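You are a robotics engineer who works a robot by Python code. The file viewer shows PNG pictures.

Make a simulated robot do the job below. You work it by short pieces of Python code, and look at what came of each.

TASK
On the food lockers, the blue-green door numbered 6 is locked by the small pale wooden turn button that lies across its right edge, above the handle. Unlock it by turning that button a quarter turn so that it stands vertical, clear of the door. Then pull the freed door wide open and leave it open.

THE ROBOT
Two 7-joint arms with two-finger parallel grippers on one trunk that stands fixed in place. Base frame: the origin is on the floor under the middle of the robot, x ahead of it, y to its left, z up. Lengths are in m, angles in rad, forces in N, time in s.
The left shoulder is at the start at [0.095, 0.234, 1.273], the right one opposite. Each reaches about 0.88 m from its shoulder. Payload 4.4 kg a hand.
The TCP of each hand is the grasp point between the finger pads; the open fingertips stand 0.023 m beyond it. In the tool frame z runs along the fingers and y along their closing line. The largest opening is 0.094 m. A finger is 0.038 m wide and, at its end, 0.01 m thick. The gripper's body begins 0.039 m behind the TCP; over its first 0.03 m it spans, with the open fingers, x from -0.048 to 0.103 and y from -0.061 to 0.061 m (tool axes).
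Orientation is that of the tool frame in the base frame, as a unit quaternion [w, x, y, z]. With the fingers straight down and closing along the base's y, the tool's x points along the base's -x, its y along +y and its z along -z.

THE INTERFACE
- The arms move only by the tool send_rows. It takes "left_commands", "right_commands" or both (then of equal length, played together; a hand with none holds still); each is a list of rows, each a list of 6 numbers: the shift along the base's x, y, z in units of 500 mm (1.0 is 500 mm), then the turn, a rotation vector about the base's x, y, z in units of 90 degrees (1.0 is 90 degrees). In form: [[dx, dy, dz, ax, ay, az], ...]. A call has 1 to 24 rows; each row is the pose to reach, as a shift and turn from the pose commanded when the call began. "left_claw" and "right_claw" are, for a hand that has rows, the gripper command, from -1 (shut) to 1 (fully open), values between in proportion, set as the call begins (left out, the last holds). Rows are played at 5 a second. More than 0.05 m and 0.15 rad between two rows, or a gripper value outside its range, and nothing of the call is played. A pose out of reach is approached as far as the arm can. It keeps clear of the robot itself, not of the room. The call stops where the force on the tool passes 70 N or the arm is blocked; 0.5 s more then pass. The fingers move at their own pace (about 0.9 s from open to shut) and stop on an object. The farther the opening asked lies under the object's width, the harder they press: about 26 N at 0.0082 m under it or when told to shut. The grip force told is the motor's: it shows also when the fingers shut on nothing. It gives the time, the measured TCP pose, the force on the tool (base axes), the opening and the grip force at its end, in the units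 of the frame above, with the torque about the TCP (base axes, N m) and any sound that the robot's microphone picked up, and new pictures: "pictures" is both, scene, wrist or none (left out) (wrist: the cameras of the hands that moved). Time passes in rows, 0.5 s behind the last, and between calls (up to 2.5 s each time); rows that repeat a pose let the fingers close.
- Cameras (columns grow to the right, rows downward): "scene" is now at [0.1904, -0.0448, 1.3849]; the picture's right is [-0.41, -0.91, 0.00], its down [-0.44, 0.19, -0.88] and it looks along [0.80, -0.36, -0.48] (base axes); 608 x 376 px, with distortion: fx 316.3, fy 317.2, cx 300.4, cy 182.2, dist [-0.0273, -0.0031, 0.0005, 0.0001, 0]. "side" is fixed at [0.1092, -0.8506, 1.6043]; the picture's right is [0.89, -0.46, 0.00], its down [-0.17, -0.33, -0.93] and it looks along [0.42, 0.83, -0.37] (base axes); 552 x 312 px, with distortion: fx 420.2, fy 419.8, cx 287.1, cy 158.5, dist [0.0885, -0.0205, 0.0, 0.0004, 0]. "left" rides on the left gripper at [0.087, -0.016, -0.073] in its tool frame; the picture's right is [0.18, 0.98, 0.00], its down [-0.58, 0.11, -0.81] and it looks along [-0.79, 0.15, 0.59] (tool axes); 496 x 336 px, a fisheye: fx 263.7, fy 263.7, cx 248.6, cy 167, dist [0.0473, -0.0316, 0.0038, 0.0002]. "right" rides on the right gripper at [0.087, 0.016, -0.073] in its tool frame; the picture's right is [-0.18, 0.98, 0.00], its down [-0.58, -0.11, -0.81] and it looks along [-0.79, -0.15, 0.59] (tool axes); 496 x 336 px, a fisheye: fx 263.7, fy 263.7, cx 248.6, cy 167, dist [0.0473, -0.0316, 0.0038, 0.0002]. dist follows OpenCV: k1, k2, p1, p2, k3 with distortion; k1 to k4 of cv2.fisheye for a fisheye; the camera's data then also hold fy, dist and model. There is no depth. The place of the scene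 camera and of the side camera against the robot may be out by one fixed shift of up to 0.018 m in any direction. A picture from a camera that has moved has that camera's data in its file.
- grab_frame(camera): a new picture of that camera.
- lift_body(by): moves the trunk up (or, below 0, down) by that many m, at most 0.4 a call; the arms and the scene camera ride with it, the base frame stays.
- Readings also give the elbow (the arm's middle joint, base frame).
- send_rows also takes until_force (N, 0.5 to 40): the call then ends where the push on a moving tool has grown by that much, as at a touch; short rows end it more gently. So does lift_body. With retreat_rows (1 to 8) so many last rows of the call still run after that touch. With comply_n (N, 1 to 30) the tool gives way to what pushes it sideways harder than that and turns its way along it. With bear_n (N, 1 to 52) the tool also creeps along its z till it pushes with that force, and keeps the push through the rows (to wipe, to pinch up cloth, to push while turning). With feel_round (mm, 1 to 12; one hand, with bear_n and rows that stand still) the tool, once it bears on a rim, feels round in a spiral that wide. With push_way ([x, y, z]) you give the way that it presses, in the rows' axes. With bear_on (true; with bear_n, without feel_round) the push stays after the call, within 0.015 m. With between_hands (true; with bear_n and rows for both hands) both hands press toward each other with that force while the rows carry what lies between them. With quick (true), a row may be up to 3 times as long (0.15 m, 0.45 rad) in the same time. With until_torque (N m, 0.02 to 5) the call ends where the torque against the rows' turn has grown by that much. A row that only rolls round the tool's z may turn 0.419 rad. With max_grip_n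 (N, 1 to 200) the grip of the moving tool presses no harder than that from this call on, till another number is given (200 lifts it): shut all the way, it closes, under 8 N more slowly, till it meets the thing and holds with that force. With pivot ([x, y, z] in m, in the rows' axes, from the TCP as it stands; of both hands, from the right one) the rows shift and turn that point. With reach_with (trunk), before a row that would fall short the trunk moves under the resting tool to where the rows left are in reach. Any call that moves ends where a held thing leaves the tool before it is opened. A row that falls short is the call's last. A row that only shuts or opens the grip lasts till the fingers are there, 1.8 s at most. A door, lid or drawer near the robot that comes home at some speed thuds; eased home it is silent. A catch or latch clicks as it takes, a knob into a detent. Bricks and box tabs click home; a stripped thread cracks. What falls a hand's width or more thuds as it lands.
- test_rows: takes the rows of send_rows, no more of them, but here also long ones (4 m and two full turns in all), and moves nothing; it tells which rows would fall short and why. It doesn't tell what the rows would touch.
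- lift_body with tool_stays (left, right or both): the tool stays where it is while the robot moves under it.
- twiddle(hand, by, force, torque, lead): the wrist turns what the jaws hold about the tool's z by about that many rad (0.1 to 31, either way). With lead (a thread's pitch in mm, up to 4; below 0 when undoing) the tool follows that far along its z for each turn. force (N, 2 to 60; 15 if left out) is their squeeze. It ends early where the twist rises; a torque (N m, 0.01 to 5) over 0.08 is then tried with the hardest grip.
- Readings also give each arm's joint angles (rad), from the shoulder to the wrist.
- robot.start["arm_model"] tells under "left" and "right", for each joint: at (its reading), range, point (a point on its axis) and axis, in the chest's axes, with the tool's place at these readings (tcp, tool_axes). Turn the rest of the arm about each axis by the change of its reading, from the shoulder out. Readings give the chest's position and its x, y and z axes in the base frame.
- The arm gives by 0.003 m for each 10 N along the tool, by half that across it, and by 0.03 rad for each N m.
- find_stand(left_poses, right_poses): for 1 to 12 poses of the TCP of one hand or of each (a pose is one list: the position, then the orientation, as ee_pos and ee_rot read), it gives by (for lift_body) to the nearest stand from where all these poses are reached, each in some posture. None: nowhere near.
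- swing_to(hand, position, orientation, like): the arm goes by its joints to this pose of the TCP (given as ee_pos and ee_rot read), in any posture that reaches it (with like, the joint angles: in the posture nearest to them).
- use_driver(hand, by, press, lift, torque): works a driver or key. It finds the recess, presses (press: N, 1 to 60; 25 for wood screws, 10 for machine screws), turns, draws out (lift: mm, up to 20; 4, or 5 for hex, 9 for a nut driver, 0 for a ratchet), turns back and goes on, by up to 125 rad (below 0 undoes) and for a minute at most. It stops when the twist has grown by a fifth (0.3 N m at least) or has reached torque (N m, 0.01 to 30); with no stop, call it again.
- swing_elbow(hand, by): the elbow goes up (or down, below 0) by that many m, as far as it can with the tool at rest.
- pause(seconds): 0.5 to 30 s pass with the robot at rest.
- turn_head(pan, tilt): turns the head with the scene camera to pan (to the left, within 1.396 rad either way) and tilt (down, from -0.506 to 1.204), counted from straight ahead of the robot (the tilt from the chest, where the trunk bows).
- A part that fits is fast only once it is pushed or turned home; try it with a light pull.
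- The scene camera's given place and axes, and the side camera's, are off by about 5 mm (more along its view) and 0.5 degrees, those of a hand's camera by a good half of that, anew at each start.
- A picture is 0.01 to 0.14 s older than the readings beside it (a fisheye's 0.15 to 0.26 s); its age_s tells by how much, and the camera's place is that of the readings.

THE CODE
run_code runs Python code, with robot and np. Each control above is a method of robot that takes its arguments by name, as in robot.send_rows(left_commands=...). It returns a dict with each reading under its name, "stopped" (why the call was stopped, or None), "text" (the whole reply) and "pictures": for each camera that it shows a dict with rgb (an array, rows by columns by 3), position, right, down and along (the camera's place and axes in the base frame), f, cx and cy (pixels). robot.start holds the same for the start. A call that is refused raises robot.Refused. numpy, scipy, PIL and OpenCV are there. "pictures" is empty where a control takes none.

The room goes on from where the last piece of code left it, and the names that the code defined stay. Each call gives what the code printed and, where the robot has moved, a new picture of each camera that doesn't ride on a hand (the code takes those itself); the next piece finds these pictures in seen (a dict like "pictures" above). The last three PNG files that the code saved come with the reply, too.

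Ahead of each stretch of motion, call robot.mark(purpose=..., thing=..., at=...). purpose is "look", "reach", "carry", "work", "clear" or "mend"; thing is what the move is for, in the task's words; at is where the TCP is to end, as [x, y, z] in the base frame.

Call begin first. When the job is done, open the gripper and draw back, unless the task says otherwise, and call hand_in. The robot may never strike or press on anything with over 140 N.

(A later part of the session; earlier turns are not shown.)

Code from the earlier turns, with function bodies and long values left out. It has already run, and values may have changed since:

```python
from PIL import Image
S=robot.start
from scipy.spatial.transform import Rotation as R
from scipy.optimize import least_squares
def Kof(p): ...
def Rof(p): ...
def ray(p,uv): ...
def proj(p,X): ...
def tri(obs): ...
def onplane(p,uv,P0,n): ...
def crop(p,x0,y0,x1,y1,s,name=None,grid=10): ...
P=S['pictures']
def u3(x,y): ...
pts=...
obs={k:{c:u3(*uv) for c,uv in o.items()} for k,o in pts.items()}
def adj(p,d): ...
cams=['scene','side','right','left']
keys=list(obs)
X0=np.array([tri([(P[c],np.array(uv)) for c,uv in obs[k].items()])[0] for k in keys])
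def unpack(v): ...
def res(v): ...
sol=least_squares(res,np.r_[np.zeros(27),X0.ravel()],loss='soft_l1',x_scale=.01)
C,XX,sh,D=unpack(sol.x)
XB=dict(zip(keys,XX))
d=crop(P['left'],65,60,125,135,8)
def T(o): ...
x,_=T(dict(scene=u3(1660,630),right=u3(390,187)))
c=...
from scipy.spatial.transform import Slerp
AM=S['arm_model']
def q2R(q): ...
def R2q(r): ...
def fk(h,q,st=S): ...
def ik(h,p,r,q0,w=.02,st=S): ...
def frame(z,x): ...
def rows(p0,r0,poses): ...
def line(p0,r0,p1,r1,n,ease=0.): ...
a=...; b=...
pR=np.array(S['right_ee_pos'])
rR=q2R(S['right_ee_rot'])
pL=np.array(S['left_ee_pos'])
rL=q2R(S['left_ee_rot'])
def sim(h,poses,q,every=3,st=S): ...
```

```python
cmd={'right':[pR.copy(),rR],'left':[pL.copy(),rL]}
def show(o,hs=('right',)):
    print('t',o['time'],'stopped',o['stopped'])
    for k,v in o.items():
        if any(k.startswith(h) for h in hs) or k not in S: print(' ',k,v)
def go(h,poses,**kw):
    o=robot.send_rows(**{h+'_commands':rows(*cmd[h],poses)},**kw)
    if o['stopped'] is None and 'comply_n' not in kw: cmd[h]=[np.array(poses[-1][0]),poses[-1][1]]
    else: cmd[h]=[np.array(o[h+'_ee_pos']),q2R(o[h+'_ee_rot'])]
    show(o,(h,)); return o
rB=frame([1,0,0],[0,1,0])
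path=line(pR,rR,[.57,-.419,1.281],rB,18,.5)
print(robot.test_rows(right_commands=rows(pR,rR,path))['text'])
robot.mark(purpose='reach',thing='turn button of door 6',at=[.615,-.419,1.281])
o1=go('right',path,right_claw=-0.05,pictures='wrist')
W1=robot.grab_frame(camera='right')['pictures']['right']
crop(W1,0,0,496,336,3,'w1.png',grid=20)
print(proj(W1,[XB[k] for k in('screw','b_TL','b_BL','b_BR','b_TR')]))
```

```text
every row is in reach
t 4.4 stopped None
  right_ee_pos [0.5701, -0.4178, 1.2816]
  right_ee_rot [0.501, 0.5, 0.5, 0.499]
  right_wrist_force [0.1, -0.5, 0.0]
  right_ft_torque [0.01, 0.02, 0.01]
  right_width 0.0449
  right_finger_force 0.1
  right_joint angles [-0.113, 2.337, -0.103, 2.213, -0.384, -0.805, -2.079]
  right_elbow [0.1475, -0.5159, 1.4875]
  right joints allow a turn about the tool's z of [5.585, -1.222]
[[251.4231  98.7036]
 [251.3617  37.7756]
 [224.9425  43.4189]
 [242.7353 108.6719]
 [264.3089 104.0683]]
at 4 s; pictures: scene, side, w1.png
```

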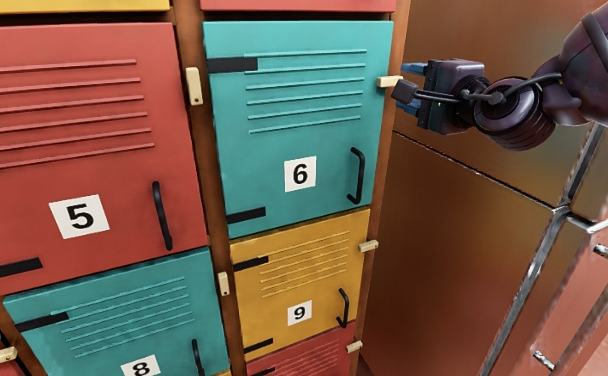

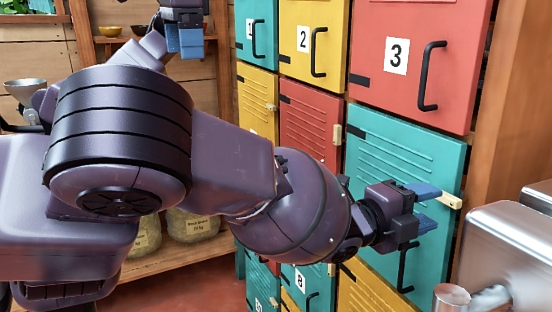

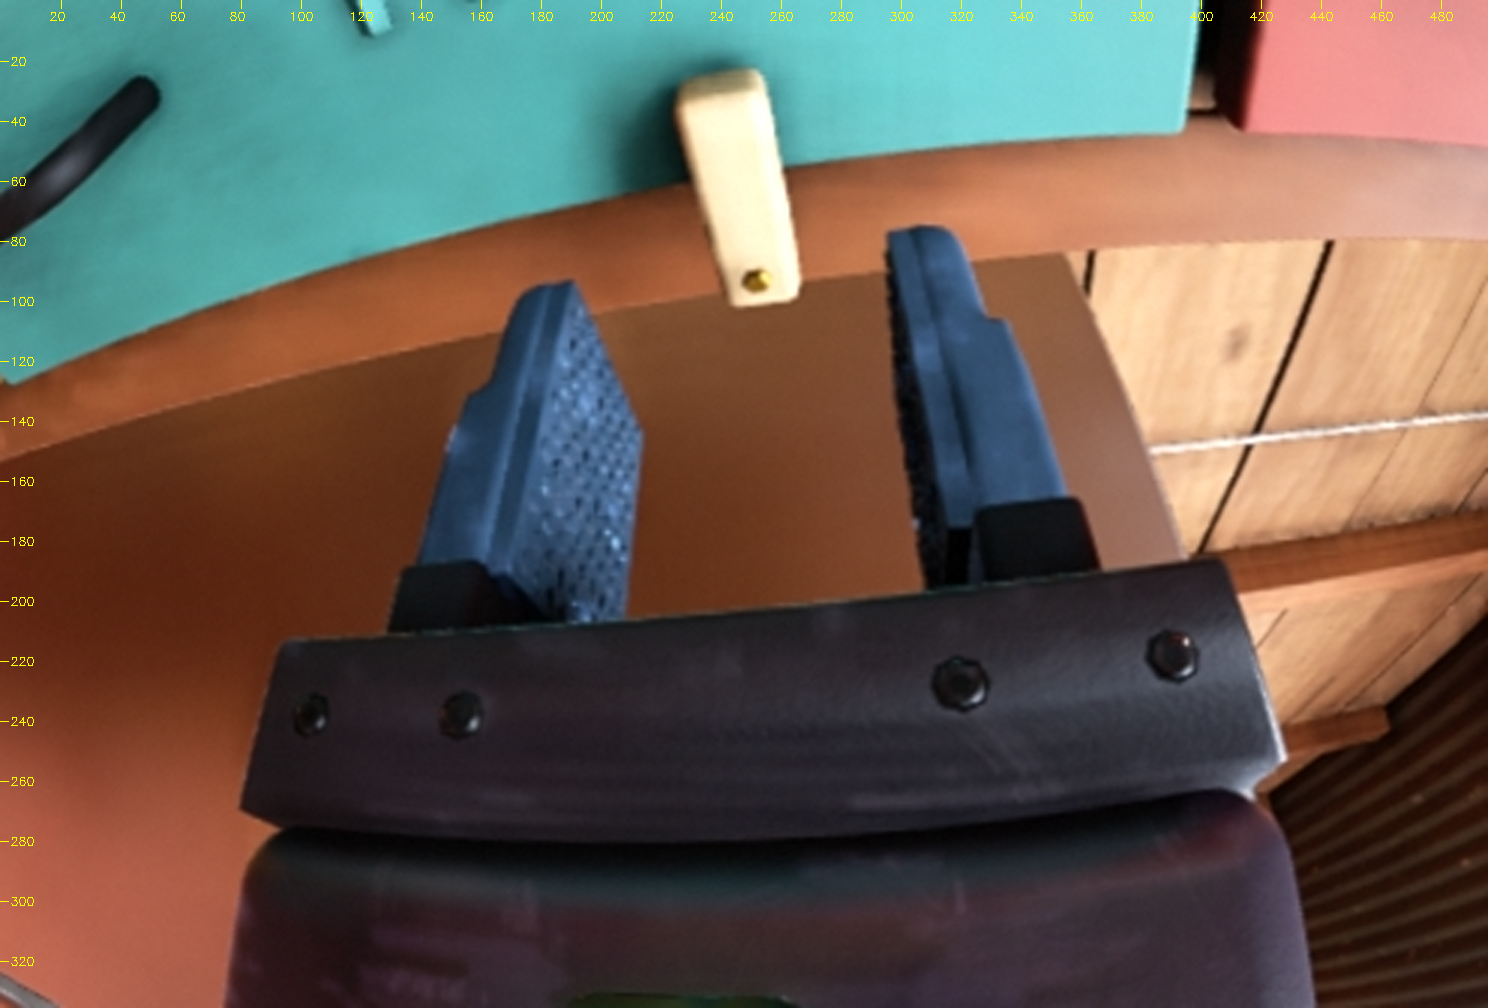

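```python
p1=np.array(o1['right_ee_pos']);r1=q2R(o1['right_ee_rot']);w=o1['right_width']
tips=np.array([[sx*.019,sy*w/2,.023] for sx in(1,-1) for sy in(-1,1)])
TW=p1+r1.apply(tips)
print(TW);print('wrist',proj(W1,TW)); print('side',proj(C['side'],TW)); print('scene',proj(C['scene'],TW))
print(seen['scene']['position'],o1['chest position'])
seen1=dict(seen)
a=crop(seen['side'],395,175,470,245,10);b=crop(seen['scene'],370,55,445,125,10)
Image.fromarray(np.hstack([a,b])).save('f.png')
crop(W1,170,10,330,160,7,'w1c.png')
```

```text
[[ 0.5931 -0.3989  1.2591]
 [ 0.5931 -0.3988  1.304 ]
 [ 0.5931 -0.4369  1.2592]
 [ 0.5931 -0.4368  1.3041]]
wrist [[191.6015  95.1601]
 [290.27    79.8662]
 [214.4714 147.7404]
 [295.2372 137.8925]]
side [[419.0774 211.1612]
 [422.2209 186.8073]
 [436.5495 221.5288]
 [440.2523 196.1934]]
scene [[394.3465  99.622 ]
 [398.3134  71.0797]
 [412.4291  97.5757]
 [416.9937  69.762 ]]
[ 0.1898 -0.0445  1.3851] [0.0552, -0.0003, 1.2417]
at 4 s; pictures: f.png, w1c.png
```

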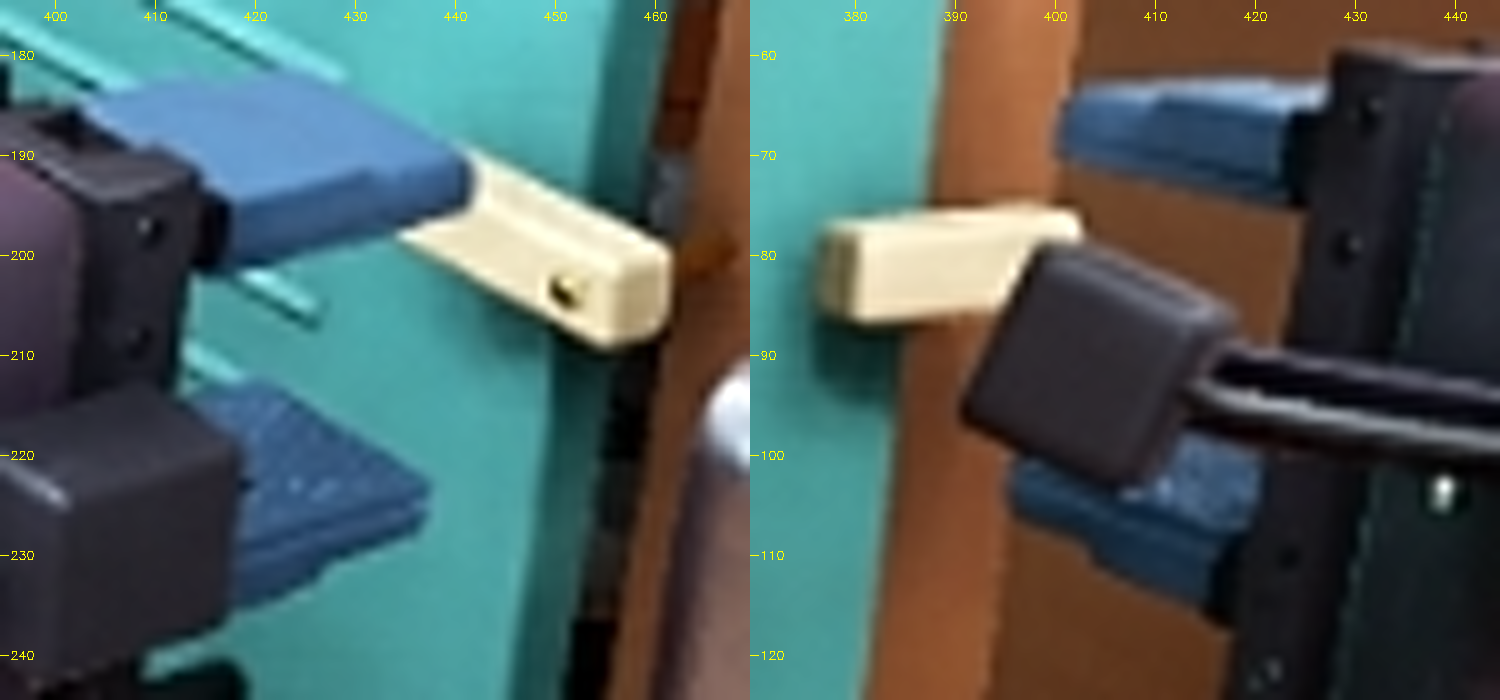

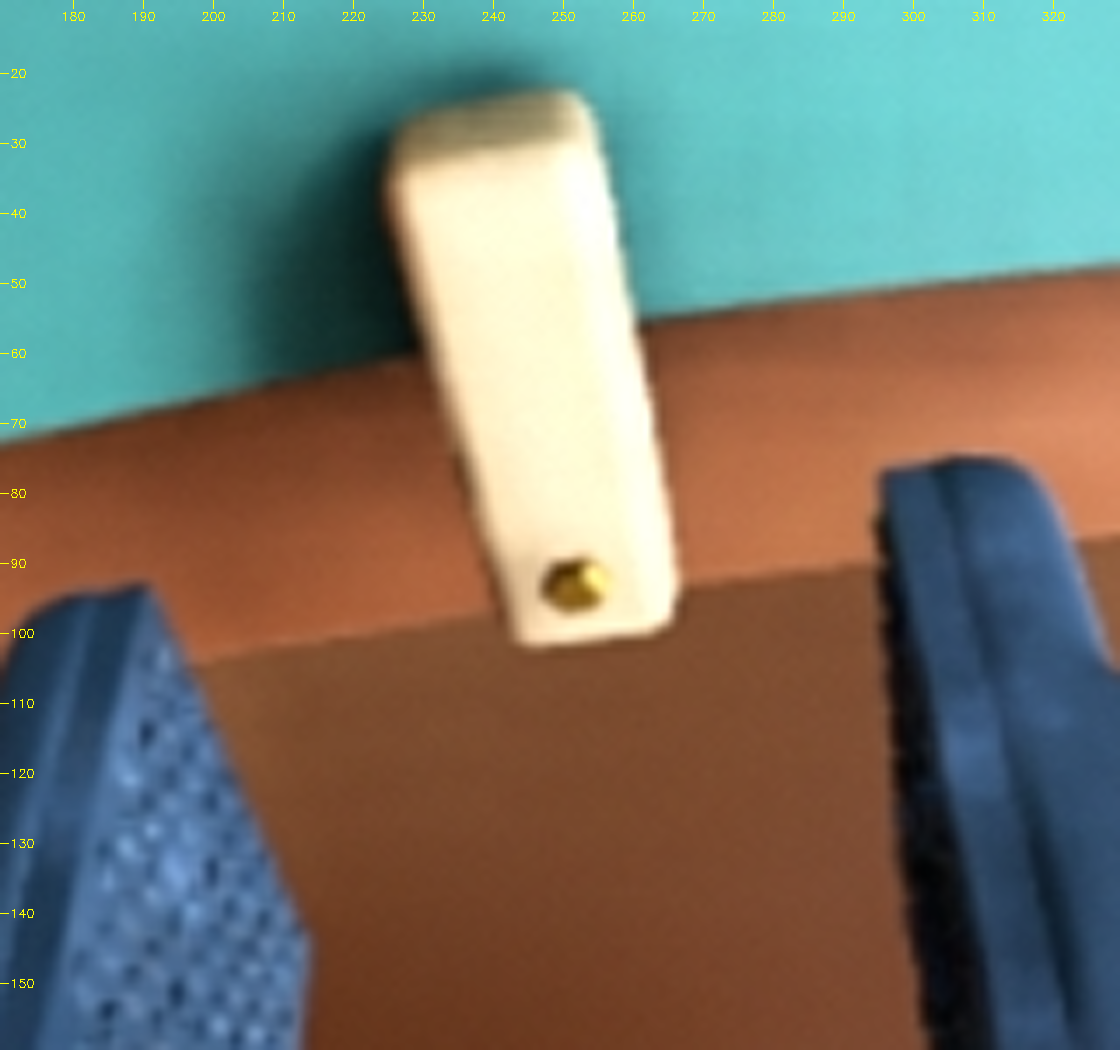

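```python
V={c:(c,P[c]) for c in cams}; V['w1']=('right',W1); V['sc1']=('scene',seen1['scene'])
obs['screw']['w1']=(251.7,93.0); obs['d_TR']['w1']=u3(1184,131); obs['h_top']['w1']=u3(141,93)
obs['b_TL']['w1']=(252.5,29.5);obs['b_BL']['w1']=(225.5,35.0);obs['b_BR']['w1']=(243,102.3);obs['b_TR']['w1']=(266,99.3)
obs['d_BR']['w1']=u3(10,384)
obs['t0']=dict(w1=(191,93),side=(420,212.3),sc1=(395.5,101))
obs['t1']=dict(w1=(294.5,77),sc1=(400.3,70))
obs['t2']=dict(w1=(214,143.5),side=(437.7,223.3))
obs['t3']=dict(side=(441.5,195.3))
def adjc(p,d):
    Rc=Rof(p); return adj(p,np.r_[Rc@d[:3],Rc@d[3:]])
def BA():
    keys=[k for k in obs if k[0]!='t']
    X0=np.array([tri([(V[c][1],np.array(uv)) for c,uv in obs[k].items()])[0] for k in keys])
    def unp(v):
        sh=v[:3];D=v[3:27].reshape(4,6);fg=v[27:30]
        def corr(c,p):
            q=adjc(p,D[cams.index(c)])
            if c in('scene','side'): q['position']=q['position']+sh
            return q
        XX=dict(zip(keys,v[30:].reshape(-1,3)))
        for i,t in enumerate(tips): XX['t%d'%i]=p1+r1.apply(t+np.sign(t)*fg)
        return {n:corr(*V[n]) for n in V},XX,sh,D,fg,corr
    def res(v):
        C,XX,sh,D,fg,_=unp(v); r=[sh/.009,fg/np.array([.001,.0015,.0007])]
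        for i in range(4):
            s=1 if i<2 else .55
            r+= [D[i,:3]/(np.array([.003,.003,.006])*s),D[i,3:]/(.006*s)]
        for k,x in XX.items():
            for c,uv in obs[k].items(): r.append((proj(C[c],x)[0]-uv)/(.9 if c[0]=='w' else .5))
        return np.concatenate(r)
    sol=least_squares(res,np.r_[np.zeros(30),X0.ravel()],loss='soft_l1',x_scale=.01)
    C,XX,sh,D,fg,corr=unp(sol.x); print(sh,fg);print(D)
    for k,x in XX.items(): print(k,x.round(4),[np.round(proj(C[c],x)[0]-uv,1).tolist() for c,uv in obs[k].items()])
    return C,XX,corr
C,XB,corr=BA()
```

```text
[-0.0028 -0.0013 -0.0037] [-0.0008  0.0009 -0.0002]
[[ 0.0007 -0.0001 -0.0049  0.0051  0.0039 -0.0044]
 [ 0.0006  0.0007  0.0033  0.002   0.0053 -0.0035]
 [-0.0013  0.0012  0.0022 -0.0025  0.0053 -0.0012]
 [ 0.0008 -0.0014  0.0012  0.0027  0.0049  0.0079]]
screw [ 0.6247 -0.43    1.2814] [[0.2, 0.1], [-0.0, 0.6], [0.6, 0.2], [0.0, 0.1], [0.3, 0.0]]
h_top [ 0.6411 -0.3567  1.161 ] [[0.2, 0.4], [0.0, -0.4], [0.1, 0.2], [0.4, 0.1], [0.1, 0.4]]
h_bot [ 0.6411 -0.3569  1.0601] [[0.1, -0.3], [-0.2, 0.3], [0.3, 0.1]]
d_TR [ 0.6443 -0.4152  1.3754] [[-0.2, -1.0], [-0.2, -0.1], [-0.6, -0.3], [-1.0, -0.1]]
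d_TL [ 0.6423 -0.113   1.3739] [[-0.3, 0.1], [-0.1, 0.0], [-1.0, 0.1]]
d_BL [ 0.6435 -0.1143  1.0283] [[-0.2, 0.2], [0.2, -0.3], [-0.5, -0.1]]
d_BR [ 0.6433 -0.4161  1.0287] [[-0.1, -0.1], [-0.2, -0.1], [-0.3, -0.5], [-0.1, -0.7]]
6TL [ 0.642  -0.2201  1.1611] [[-0.0, -0.1], [0.3, -0.2], [0.0, -0.7]]
6TR [ 0.6414 -0.2809  1.1614] [[0.2, -0.1], [0.3, 0.1], [1.4, -0.3]]
6BR [ 0.6422 -0.2807  1.1   ] [[-0.0, -0.1], [-0.1, 0.2], [0.1, 0.1]]
6BL [ 0.6407 -0.2204  1.1014] [[-0.3, -0.2], [-0.1, 0.0], [-0.6, -0.2]]
screw5 [ 0.6283 -0.0912  1.2808] [[0.3, -0.2], [-0.2, 1.0], [0.8, 0.3]]
5TL [0.6405 0.1181 1.1624] [[-0.2, 0.1], [-0.1, -0.2], [-0.2, -0.5], [-0.3, 0.7]]
5TR [0.6428 0.0589 1.1615] [[0.1, -0.0], [0.5, 0.1], [0.1, -0.8], [1.7, 0.3]]
5BR [0.6429 0.0593 1.101 ] [[0.2, -0.1], [0.2, -0.1], [0.6, 0.1], [0.1, -0.6]]
5BL [0.6376 0.1169 1.1042] [[-0.1, 0.1], [-0.7, -0.1], [-0.1, 0.5], [-2.0, -0.0]]
b_TL [ 0.6261 -0.3901  1.2886] [[0.0, 0.5], [0.1, -0.5], [0.1, 0.1]]
b_BL [ 0.6262 -0.3907  1.2744] [[-0.3, 0.0], [-0.2, -0.1], [-0.2, 0.1], [0.2, 0.0], [0.0, 0.3]]
b_BR [ 0.6255 -0.4372  1.2745] [[0.3, -0.0], [0.1, 0.0], [0.7, 0.2], [0.6, -0.1], [0.0, 0.4]]
b_TR [ 0.6256 -0.4369  1.2889] [[0.3, 0.2], [0.1, -0.3], [-0.2, -0.2]]
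t0 [ 0.593  -0.3997  1.2582] [[-0.2, -0.5], [0.6, 0.3], [0.1, -0.6]]
t1 [ 0.593  -0.3996  1.3049] [[0.5, -0.3], [-0.5, 0.8]]
t2 [ 0.5929 -0.436   1.2583] [[-1.1, 0.6], [-0.3, -0.6]]
t3 [ 0.5929 -0.436   1.305 ] [[-0.1, 0.9]]
at 4 s; pictures: none, as the robot has not moved
```

```python
pg=np.array([.6148,-.421,1.281])
o2=go('right',line(*cmd['right'],pg,rB,5,.7))
if o2['stopped'] is None and np.linalg.norm(o2['right_wrist_force'])<5:
    o3=go('right',[(pg,rB)],right_claw=-1,max_grip_n=20)
W2=robot.grab_frame(camera='right')['pictures']['right']
crop(W2,0,0,496,336,3,'w2.png',grid=20)
print(proj(corr('right',W2),[XB[k] for k in('screw','b_TL','b_BL','b_BR','b_TR')]))
```

```text
t 5.9 stopped None
  right_ee_pos [0.6167, -0.4197, 1.2803]
  right_ee_rot [0.501, 0.5, 0.5, 0.499]
  right_wrist_force [-1.2, -0.4, 0.0]
  right_ft_torque [0.02, 0.03, 0.01]
  right_width 0.0449
  right_finger_force 0.0
  right_joint angles [-0.358, 2.346, 0.14, 2.061, -0.365, -0.759, -2.079]
  right_elbow [0.1825, -0.5158, 1.4756]
  right joints allow a turn about the tool's z of [5.585, -1.222]
t 7.6 stopped None
  left_mean force [-0.19, -0.03, 0.24]
  right_ee_pos [0.6166, -0.4198, 1.2802]
  right_ee_rot [0.501, 0.5, 0.5, 0.499]
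  right_wrist_force [0.7, 0.3, -0.4]
  right_mean force [-0.07, -0.16, -0.28]
  right_ft_torque [0.0, 0.01, -0.01]
  right_width 0.0161
  right_finger_force 21.3
  right_joint angles [-0.358, 2.346, 0.14, 2.061, -0.365, -0.761, -2.079]
  right_elbow [0.1825, -0.5158, 1.4756]
  right joints allow a turn about the tool's z of [5.585, -1.222]
[[255.0486 144.96  ]
 [256.7098  70.3866]
 [219.8658  77.6215]
 [243.8275 154.5591]
 [272.2068 150.7327]]
at 8 s; pictures: scene, side, w2.png
```

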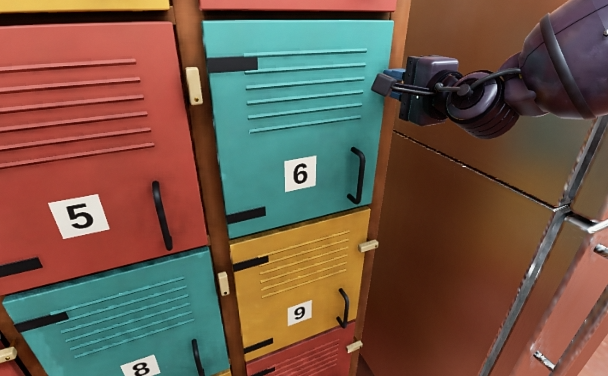

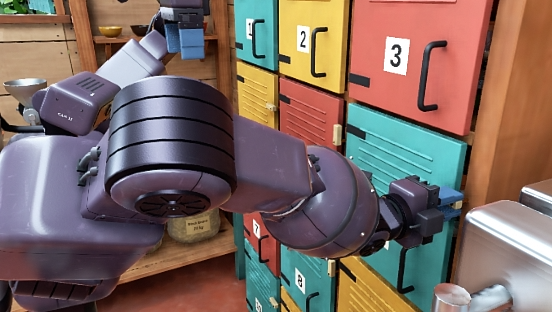

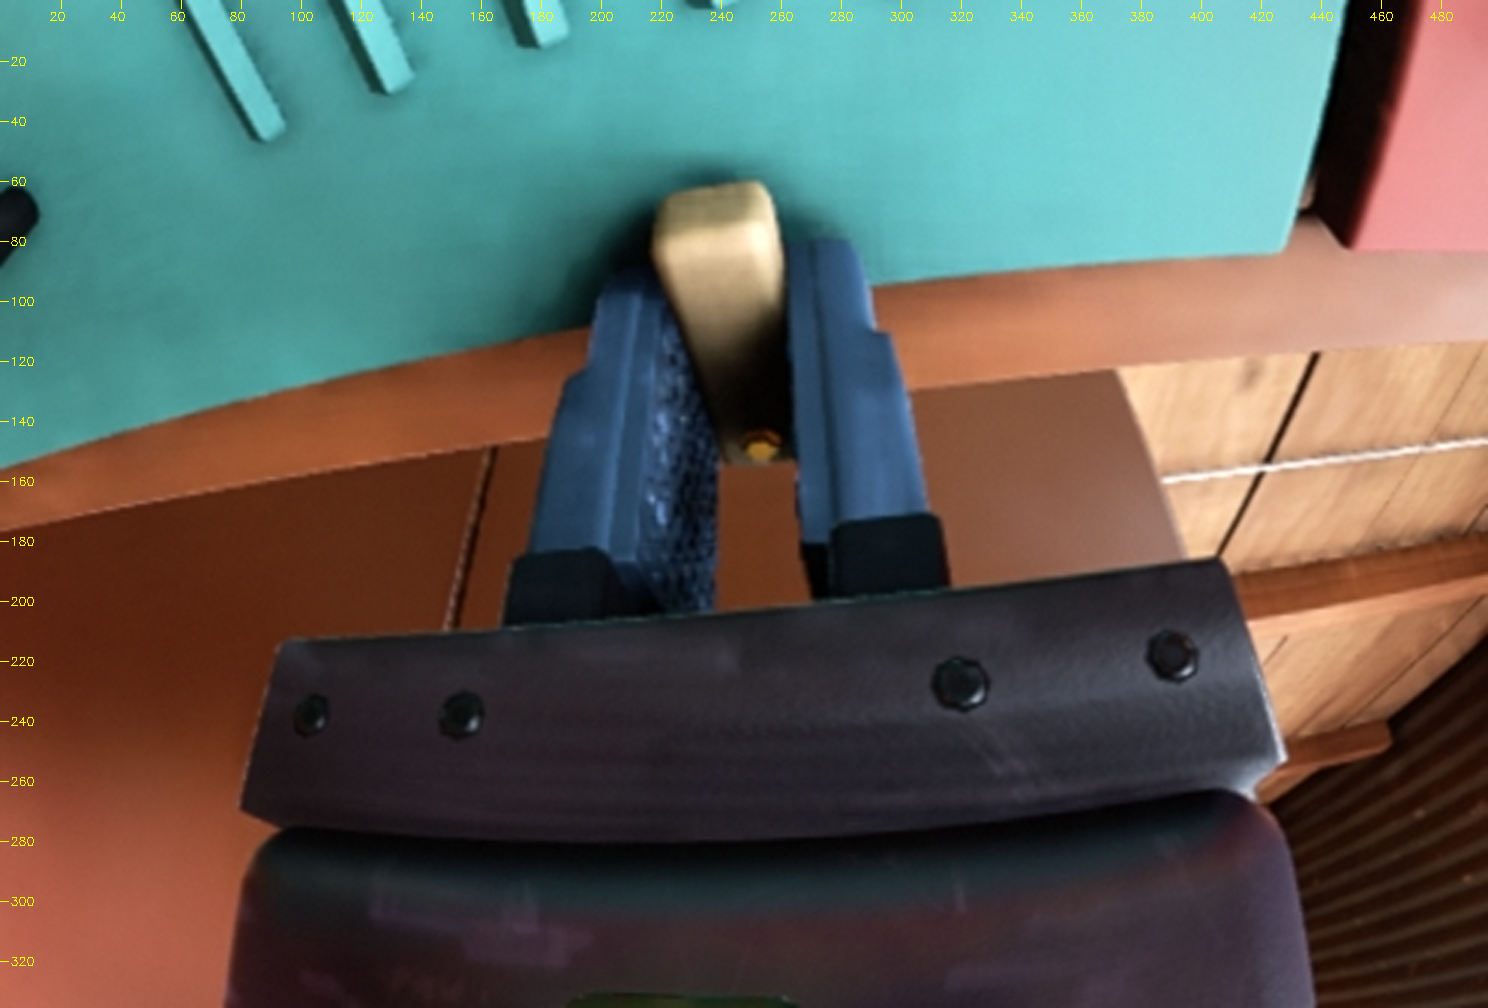

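```python
piv=pg+np.array([0,-.0107,0])
path=[]
n=13
for i in range(1,n+1):
    t=i/n; t=.6*t+.4*(3*t*t-2*t**3); Rr=R.from_rotvec([t*np.pi/2,0,0]); path.append((piv+Rr.apply(pg-piv),Rr*rB))
print(robot.test_rows(right_commands=rows(*cmd['right'],path))['text'])
robot.mark(purpose='work',thing='turn button of door 6',at=list(map(float,path[-1][0])))
o4=go('right',path,until_torque=1.5)
W3=robot.grab_frame(camera='right')['pictures']['right']
crop(W3,0,0,496,336,3,'w3.png',grid=20)
```

```text
every row is in reach
t 10.6 stopped None
  right_ee_pos [0.6165, -0.4315, 1.2911]
  right_ee_rot [-0.001, 0.709, 0.0, 0.705]
  right_wrist_force [0.3, 3.3, -7.8]
  right_ft_torque [-0.12, 0.15, 0.02]
  right_width 0.0161
  right_finger_force 20.9
  right_joint angles [-0.595, 2.084, 0.555, 2.032, -0.192, -0.632, -0.93]
  right_elbow [0.1563, -0.5674, 1.4038]
  right joints allow a turn about the tool's z of [4.014, -2.793]
at 11 s; pictures: scene, side, w3.png
```

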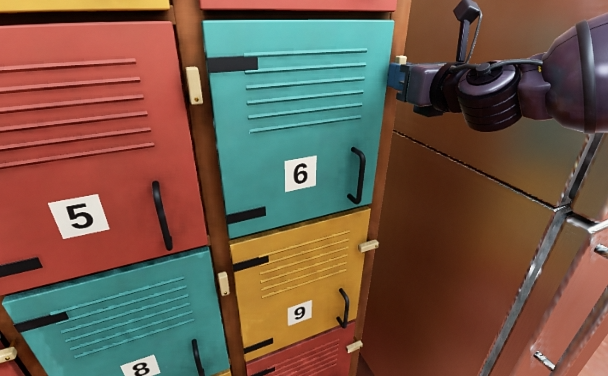

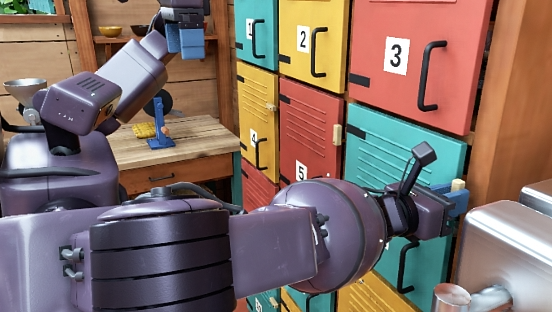

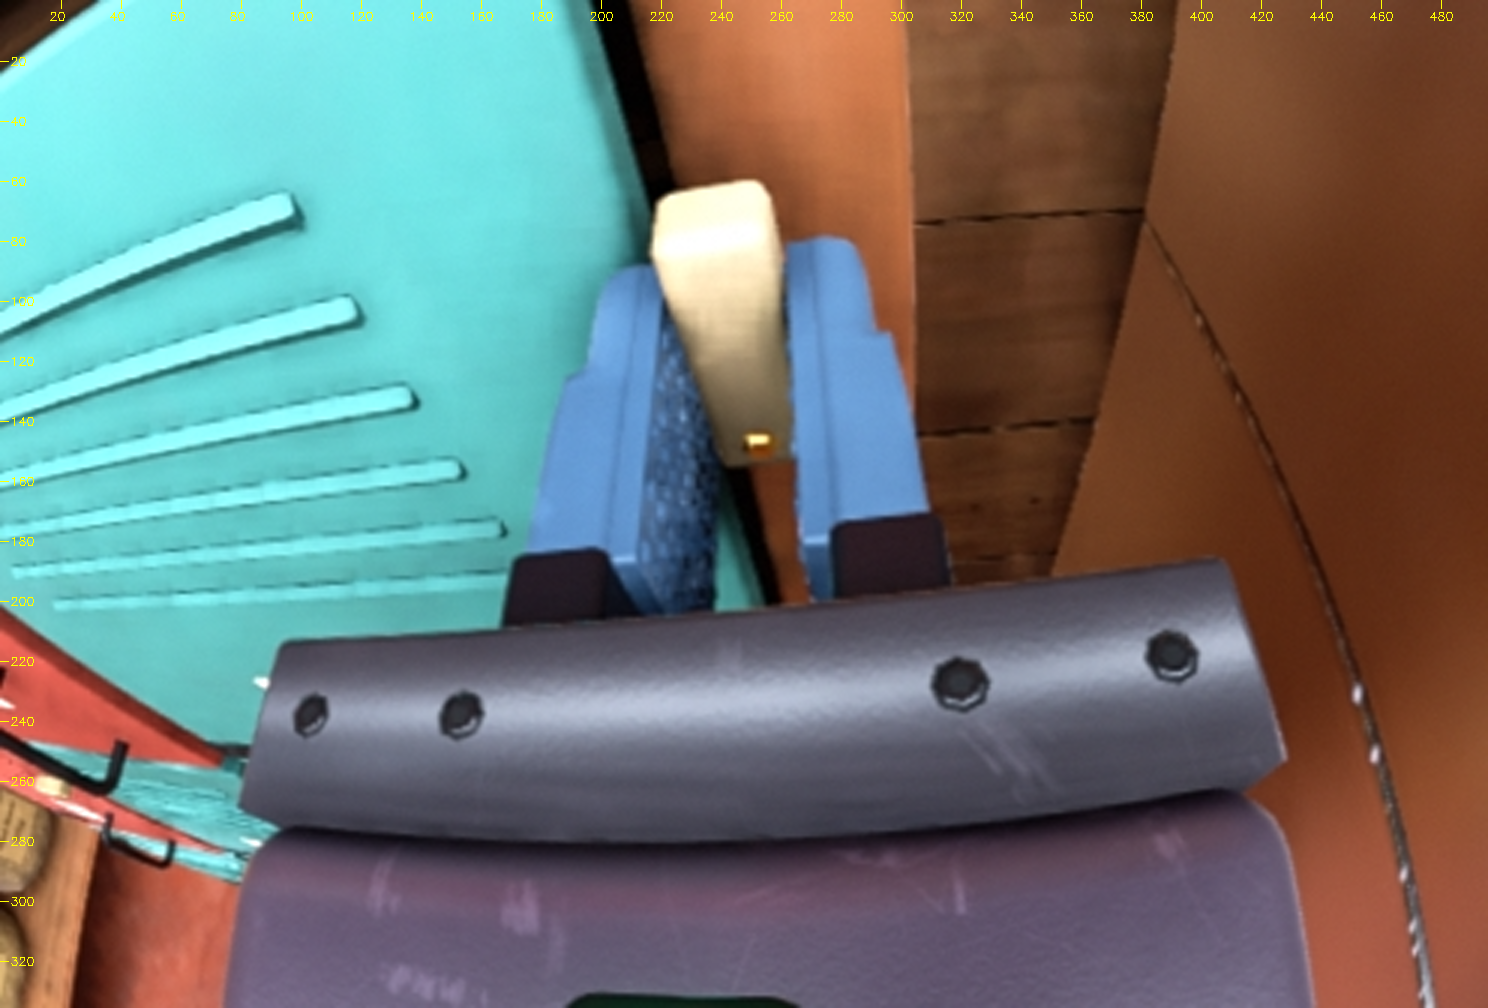

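```python
print('bar top',T(dict(scene=(362.5,155.5),side=(403,247.5),left=(85.8,102))))
print('bar bot',T(dict(scene=(357.2,203.5),side=(398.3,293),left=(102,76.5))))
print(o4['left_ee_pos'],o4['left_ee_rot'],o4['left_joint angles'],o4['chest position'])
HB=np.array([.6078,-.357,1.110]); HG=np.array([.652,-.115,1.110])
def Rz(a): return R.from_rotvec([0,0,np.radians(a)])
for yaw in(-15,-25):
  for up in(1,-1):
    rH=Rz(yaw)*frame([1,0,0],[0,0,up]); zt=rH.apply([0,0,1]); g=HB-.008*zt; pre=g-.06*zt
    path=line(pL,rL,pre,rH,15)+[(g,rH)]+[(HG+Rz(-a).apply(g-HG),Rz(-a)*rH) for a in np.linspace(12,96,8)]
    print('yaw',yaw,'up',up,'turn',(rH*rL.inv()).magnitude()); sim('left',path,o4['left_joint angles'])
    print(robot.test_rows(left_commands=rows(pL,rL,path))['text'])
```

```text
bar top (array([ 0.607 , -0.357 ,  1.1617]), [array([ 0.6, -0.1]), array([ 0.3, -0.3]), array([ 0.5, -0.2])])
bar bot (array([ 0.6084, -0.3575,  1.0609]), [array([0.5, 0.1]), array([ 0.7, -0.7]), array([ 0.5, -0.5])])
[0.3138, -0.0497, 1.5105] [0.0, 0.001, 1.0, 0.0] [2.29, 0.628, -0.857, 1.642, 2.349, -1.97, 1.859] [0.0565, -0.0001, 1.2411]
yaw -15 up 1 turn 2.9581458281926007
2 [ 0.359 -0.109  1.431] [ 2.12  0.66 -0.93  1.83  2.08 -1.45  2.24] 0.0 elbow [0.415 0.279 1.466]
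5 [ 0.405 -0.167  1.35 ] [ 1.97  0.63 -1.06  2.    1.53 -1.02  2.87] 0.0 elbow [0.442 0.281 1.412]
8 [ 0.451 -0.224  1.27 ] [ 1.23 -0.   -0.68  2.    0.46 -1.47  3.  ] 0.0 elbow [0.423 0.142 1.091]
11 [ 0.496 -0.282  1.19 ] [ 0.7  -0.4  -0.67  1.8  -0.28 -1.06  3.  ] 0.075 elbow [0.26  0.054 0.966]
14 [ 0.542 -0.339  1.11 ] [ 0.43 -0.4  -0.55  1.65 -0.2  -0.49  3.  ] 0.555 elbow [0.194 0.071 0.925]
17 [ 0.507 -0.313  1.11 ] [ 0.44 -0.4  -0.63  1.67 -0.03 -0.54  3.  ] 0.218 elbow [0.194 0.069 0.926]
20 [ 0.418 -0.19   1.11 ] [ 0.5   0.01 -0.74  2.07  0.67 -0.75  2.92] 0.0 elbow [0.242 0.209 0.901]
23 [ 0.419 -0.038  1.11 ] [ 0.54  0.32 -0.46  2.04  1.86 -1.16  2.27] 0.0 elbow [0.275 0.329 0.928]
left hand would fall short: row 10, 11, 12, 13, 14, 15, 16, 17, 18, 19, 20, 21, 22, 23 (row 10: the arm would meet the robot's body; short by 0.017 m and 0.087 rad; another posture of the arm reaches the last pose; with reach_with the robot looks for a place from which the rows are in reach)
yaw -15 up -1 turn 1.5875763482338299
2 [ 0.359 -0.109  1.431] [ 2.25  0.55 -0.98  1.77  1.95 -1.81  1.79] 0.0 elbow [0.396 0.223 1.498]
5 [ 0.405 -0.167  1.35 ] [ 2.23  0.43 -1.17  1.84  1.53 -1.65  1.83] 0.0 elbow [0.407 0.183 1.476]
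8 [ 0.451 -0.224  1.27 ] [ 2.21  0.27 -1.4   1.8   1.1  -1.54  1.94] 0.0 elbow [0.412 0.127 1.444]
11 [ 0.496 -0.282  1.19 ] [ 2.16  0.05 -1.64  1.62  0.7  -1.48  2.09] 0.0 elbow [0.406 0.059 1.392]
14 [ 0.542 -0.339  1.11 ] [ 2.05 -0.23 -1.89  1.23  0.38 -1.42  2.22] 0.0 elbow [ 0.38  -0.01   1.305]
17 [ 0.507 -0.313  1.11 ] [ 2.08 -0.04 -1.95  1.58  0.04 -1.26  2.39] 0.0 elbow [0.412 0.044 1.343]
20 [ 0.418 -0.19   1.11 ] [ 2.09  0.3  -2.13  2.09 -0.73 -1.13  2.68] 0.0 elbow [0.446 0.16  1.39 ]
23 [ 0.419 -0.038  1.11 ] [ 2.17  0.43 -2.57  2.16 -1.65 -1.32  3.  ] 0.173 elbow [0.438 0.21  1.426]
left hand would fall short: row 11, 15, 16 (row 11: the arm would meet the robot's body; short by 0.025 m and 0.07 rad; another posture of the arm reaches the last pose; with reach_with the robot looks for a place from which the rows are in reach)
yaw -25 up 1 turn 2.83569033786042
2 [ 0.36  -0.107  1.431] [ 2.11  0.66 -0.92  1.82  2.12 -1.47  2.21] 0.0 elbow [0.417 0.279 1.462]
5 [ 0.407 -0.162  1.35 ] [ 1.95  0.64 -1.05  1.98  1.64 -1.    2.75] 0.0 elbow [0.444 0.287 1.405]
8 [ 0.453 -0.218  1.27 ] [ 1.27  0.09 -0.68  1.99  0.65 -1.38  3.  ] 0.0 elbow [0.438 0.17  1.109]
11 [ 0.5   -0.273  1.19 ] [ 0.75 -0.37 -0.64  1.79 -0.12 -1.07  3.  ] 0.0 elbow [0.276 0.062 0.972]
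14 [ 0.546 -0.328  1.11 ] [ 0.49 -0.4  -0.54  1.6  -0.1  -0.49  3.  ] 0.406 elbow [0.211 0.069 0.933]
17 [ 0.508 -0.312  1.11 ] [ 0.52 -0.4  -0.63  1.62  0.08 -0.57  3.  ] 0.095 elbow [0.215 0.065 0.936]
20 [ 0.42 -0.19  1.11] [ 0.62  0.12 -0.76  2.02  0.98 -0.69  2.81] 0.001 elbow [0.289 0.241 0.924]
23 [ 0.42  -0.039  1.11 ] [ 0.61  0.33 -0.49  1.95  2.01 -1.28  2.18] 0.0 elbow [0.299 0.324 0.941]
left hand would fall short: row 11, 12, 13, 14, 15, 16, 17, 18, 19, 20, 21, 22 (row 11: the arm would meet the robot's body; short by 0.034 m and 0.175 rad; another posture of the arm reaches the last pose; with reach_with the robot looks for a place from which the rows are in reach)
yaw -25 up -1 turn 1.6172374137699979
2 [ 0.36  -0.107  1.431] [ 2.24  0.56 -0.97  1.78  1.94 -1.79  1.77] 0.0 elbow [0.399 0.229 1.494]
5 [ 0.407 -0.162  1.35 ] [ 2.19  0.46 -1.14  1.88  1.51 -1.61  1.79] 0.0 elbow [0.415 0.197 1.468]
8 [ 0.453 -0.218  1.27 ] [ 2.15  0.32 -1.37  1.87  1.03 -1.47  1.89] 0.0 elbow [0.426 0.151 1.431]
11 [ 0.5   -0.273  1.19 ] [ 2.08  0.14 -1.6   1.71  0.56 -1.4   2.03] 0.0 elbow [0.429 0.094 1.377]
14 [ 0.546 -0.328  1.11 ] [ 1.97 -0.11 -1.84  1.36  0.16 -1.34  2.19] 0.0 elbow [0.413 0.032 1.298]
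17 [ 0.508 -0.312  1.11 ] [ 1.96  0.06 -1.88  1.61 -0.19 -1.11  2.34] 0.0 elbow [0.438 0.084 1.32 ]
20 [ 0.42 -0.19  1.11] [ 1.92  0.43 -2.    2.03 -1.01 -0.84  2.7 ] 0.0 elbow [0.466 0.22  1.344]
23 [ 0.42  -0.039  1.11 ] [ 2.16  0.39 -2.57  2.12 -1.78 -1.34  3.  ] 0.251 elbow [0.439 0.194 1.42 ]
left hand would fall short: row 13 (row 13: the arm would meet the robot's body; short by 0.036 m and 0.105 rad; another posture of the arm reaches the last pose; with reach_with the robot looks for a place from which the rows are in reach)
at 11 s; pictures: scene, side
```

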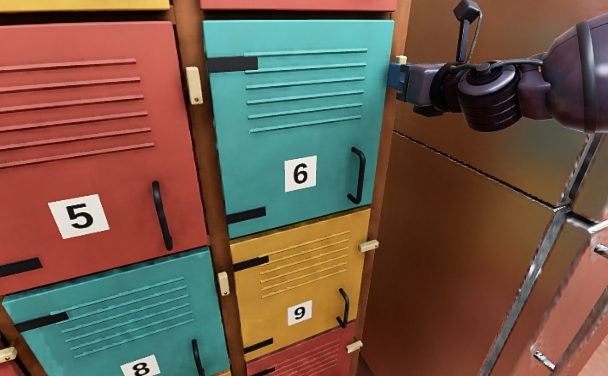

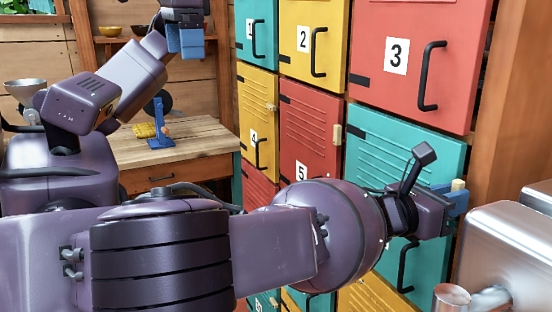

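```python
def bez(ps,t):
    ps=[np.array(p,float) for p in ps]
    while len(ps)>1: ps=[a+(b-a)*t for a,b in zip(ps,ps[1:])]
    return ps[0]
def curve(ps,r0,r1,n,ease=.3,rend=1.):
    tt=np.linspace(0,1,400); pp=np.array([bez(ps,t) for t in tt]); s=np.r_[0,np.cumsum(np.linalg.norm(np.diff(pp,axis=0),axis=1))]; s/=s[-1]
    sl=Slerp([0,1],R.concatenate([r0,r1])); out=[]
    for i in range(1,n+1):
        t=i/n; t=(1-ease)*t+ease*(3*t*t-2*t**3); out.append((bez(ps,np.interp(t,s,tt)),sl(min(t/rend,1))))
    return out
for yaw in(-25,-30,-35):
    rH=Rz(yaw)*frame([1,0,0],[0,0,-1]); zt=rH.apply([0,0,1]); g=HB-.008*zt; pre=g-.06*zt
    path=curve([pL,pre-.10*zt+[.03,.04,.05],pre],rL,rH,15,0)+[(g,rH)]+[(HG+Rz(-a).apply(g-HG),Rz(-a)*rH) for a in np.linspace(12,92,8)]
    print('yaw',yaw); sim('left',path,o4['left_joint angles'],4)
    print(robot.test_rows(left_commands=rows(pL,rL,path))['text'])
p0,r0=cmd['right']
for y0,y1 in((0,-40),(20,-40),(35,-55)):
    rH=Rz(y0)*r0; zt=rH.apply([0,0,1]); g=HB-.008*zt; pre=g-.06*zt
    path=[(p0-[.05,0,0],r0)]+line(p0-[.05,0,0],r0,pre,rH,5)+[(g,rH)]
    for a in np.linspace(6,90,15):
        r=Rz(y0+(y1-y0)*a/90)*r0; path.append((HG+Rz(-a).apply(HB-HG)-.008*r.apply([0,0,1]),r))
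    print('right',y0,y1); sim('right',path,o4['right_joint angles'],7)
    print(robot.test_rows(right_commands=rows(p0,r0,path))['text'])
```

```text
yaw -25
3 [ 0.371 -0.117  1.395] [ 2.2   0.55 -1.02  1.87  1.8  -1.72  1.79] 0.0 elbow [0.407 0.227 1.482]
7 [ 0.431 -0.186  1.283] [ 2.14  0.39 -1.3   1.95  1.17 -1.52  1.89] 0.0 elbow [0.427 0.176 1.44 ]
11 [ 0.494 -0.261  1.176] [ 2.06  0.15 -1.62  1.76  0.53 -1.42  2.06] 0.0 elbow [0.433 0.1   1.371]
15 [ 0.601 -0.354  1.11 ] [ 1.93 -0.17 -1.86  1.09  0.15 -1.14  2.17] 0.0 elbow [0.404 0.016 1.275]
19 [ 0.444 -0.243  1.11 ] [ 1.94  0.28 -1.94  1.92 -0.63 -0.96  2.5 ] 0.0 elbow [0.461 0.164 1.337]
23 [ 0.415 -0.055  1.11 ] [ 2.19  0.36 -2.57  2.13 -1.68 -1.36  3.  ] 0.214 elbow [0.435 0.18  1.425]
left hand would fall short: row 13 (row 13: the arm would meet the robot's body; short by 0.036 m and 0.105 rad; another posture of the arm reaches the last pose; with reach_with the robot looks for a place from which the rows are in reach)
yaw -30
3 [ 0.374 -0.113  1.395] [ 2.19  0.56 -1.    1.88  1.79 -1.71  1.77] 0.0 elbow [0.41  0.234 1.478]
7 [ 0.435 -0.18   1.282] [ 2.1   0.42 -1.28  1.98  1.14 -1.49  1.85] 0.0 elbow [0.434 0.191 1.43 ]
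11 [ 0.498 -0.254  1.176] [ 2.    0.2  -1.6   1.8   0.46 -1.37  2.01] 0.0 elbow [0.445 0.123 1.357]
15 [ 0.601 -0.353  1.11 ] [ 1.87 -0.12 -1.8   1.13  0.03 -1.08  2.14] 0.0 elbow [0.416 0.035 1.266]
19 [ 0.445 -0.243  1.11 ] [ 1.83  0.34 -1.86  1.9  -0.75 -0.81  2.47] 0.0 elbow [0.47  0.194 1.306]
23 [ 0.416 -0.056  1.11 ] [ 2.19  0.34 -2.57  2.1  -1.75 -1.37  3.  ] 0.251 elbow [0.435 0.173 1.422]
every row is in reach
yaw -35
3 [ 0.376 -0.11   1.394] [ 2.17  0.57 -0.99  1.89  1.79 -1.7   1.75] 0.0 elbow [0.413 0.24  1.474]
7 [ 0.44  -0.173  1.281] [ 2.06  0.45 -1.26  2.    1.12 -1.46  1.81] 0.0 elbow [0.44  0.206 1.42 ]
11 [ 0.504 -0.247  1.175] [ 1.93  0.24 -1.56  1.83  0.39 -1.31  1.95] 0.0 elbow [0.456 0.146 1.34 ]
15 [ 0.601 -0.352  1.11 ] [ 1.81 -0.08 -1.74  1.16 -0.09 -1.    2.11] 0.0 elbow [0.428 0.054 1.254]
19 [ 0.445 -0.242  1.11 ] [ 1.7   0.38 -1.74  1.88 -0.86 -0.61  2.43] 0.0 elbow [0.475 0.224 1.264]
23 [ 0.417 -0.056  1.11 ] [ 2.19  0.31 -2.57  2.08 -1.81 -1.39  3.  ] 0.288 elbow [0.434 0.164 1.42 ]
every row is in reach
right 0 -40
6 [ 0.6   -0.357  1.11 ] [-1.15  2.47  0.63  2.07 -0.48 -1.21 -0.54] 0.0 elbow [ 0.289 -0.506  1.386]
13 [ 0.45  -0.263  1.11 ] [-1.15  2.57  0.75  2.51 -0.07 -1.84 -0.73] 0.125 elbow [ 0.315 -0.479  1.389]
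20 [ 0.4   -0.091  1.11 ] [-1.15  2.57  1.22  2.51  0.48 -1.96 -0.9 ] 0.619 elbow [ 0.317 -0.47   1.401]
21 [ 0.404 -0.066  1.11 ] [-1.15  2.57  1.27  2.51  0.53 -1.97 -0.91] 0.686 elbow [ 0.317 -0.469  1.402]
right hand would fall short: row 12, 13, 14, 15, 16, 17, 18, 19, 20, 21, 22 (row 12: joint 1, 2 at its end (1 is at the shoulder); short by 0.008 m and 0.017 rad; another posture of the arm reaches the last pose; with reach_with the robot looks for a place from which the rows are in reach)
right 20 -40
6 [ 0.6  -0.36  1.11] [-1.15  2.39  0.58  1.97 -0.98 -0.97 -0.25] 0.0 elbow [ 0.265 -0.526  1.383]
13 [ 0.449 -0.264  1.11 ] [-1.15  2.57  0.65  2.51 -0.28 -1.75 -0.71] 0.078 elbow [ 0.314 -0.481  1.387]
20 [ 0.4   -0.092  1.11 ] [-1.15  2.57  1.21  2.51  0.46 -1.94 -0.9 ] 0.613 elbow [ 0.317 -0.47   1.401]
21 [ 0.404 -0.066  1.11 ] [-1.15  2.57  1.27  2.51  0.53 -1.97 -0.91] 0.686 elbow [ 0.317 -0.469  1.402]
right hand would fall short: row 14, 15, 16, 17, 18, 19, 20, 21, 22 (row 14: joint 1, 2, 4 at its end (1 is at the shoulder); short by 0.024 m and 0.07 rad; another posture of the arm reaches the last pose; with reach_with the robot looks for a place from which the rows are in reach)
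right 35 -55
6 [ 0.601 -0.362  1.11 ] [-1.13  2.41  0.51  1.85 -1.39 -0.96  0.1 ] 0.0 elbow [ 0.269 -0.523  1.385]
13 [ 0.449 -0.264  1.11 ] [-1.15  2.57  0.65  2.51 -0.3  -1.74 -0.71] 0.074 elbow [ 0.314 -0.481  1.387]
20 [ 0.401 -0.09   1.11 ] [-1.15  2.57  1.23  2.51  0.63 -2.01 -0.8 ] 0.675 elbow [ 0.317 -0.469  1.401]
21 [ 0.405 -0.064  1.11 ] [-1.15  2.57  1.26  2.51  0.72 -2.01 -0.76] 0.768 elbow [ 0.317 -0.469  1.402]
right hand would fall short: row 14, 15, 16, 17, 18, 19, 20, 21, 22 (row 14: joint 1, 2, 4 at its end (1 is at the shoulder); short by 0.022 m and 0.087 rad; no clear posture reaches the last pose from here; it does with the tool turned by [0.0, 0.0, 0.524] rad about the base axes; with reach_with the robot looks for a place from which the rows are in reach)
at 11 s; pictures: scene, side
```

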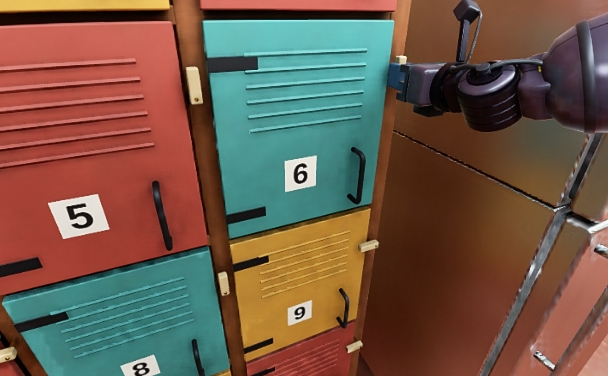

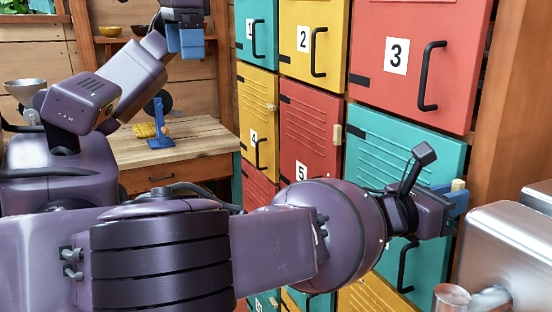

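```python
p0,r0=cmd['right']; pe=np.array([.47,-.475,1.32])
path=[(p0,r0)]+curve([p0,p0-[.09,0,0],pe],r0,r0,7,.7)
t=robot.test_rows(right_commands=rows(p0,r0,path))['text'];print(t); sim('right',path,o4['right_joint angles'],4)
if t.startswith('every'):
    robot.mark(purpose='clear',thing='turn button of door 6',at=pe.tolist())
    o5=go('right',path,right_claw=-.1)
    W4=robot.grab_frame(camera='right')['pictures']['right']
    crop(W4,0,0,496,336,3,'w4.png',grid=20)
```

```text
every row is in reach
3 [ 0.552 -0.438  1.296] [-0.57  1.8   0.68  2.2   0.02 -0.62 -1.34] 0.001 elbow [ 0.09  -0.608  1.334]
7 [ 0.47  -0.475  1.32 ] [-0.85  1.5   1.09  2.32  0.35 -0.5  -1.76] 0.0 elbow [-0.009 -0.611  1.283]
t 13.9 stopped None
  right_ee_pos [0.4707, -0.4755, 1.32]
  right_ee_rot [0.001, 0.707, 0.001, 0.707]
  right_wrist_force [0.1, 0.5, 0.4]
  right_ft_torque [-0.01, 0.01, -0.03]
  right_width 0.0419
  right_finger_force 0.0
  right_joint angles [-0.773, 1.484, 1.044, 2.32, 0.41, -0.517, -1.838]
  right_elbow [-0.0083, -0.6102, 1.2688]
  right joints allow a turn about the tool's z of [6.283, -1.571]
at 14 s; pictures: scene, side, w4.png
```

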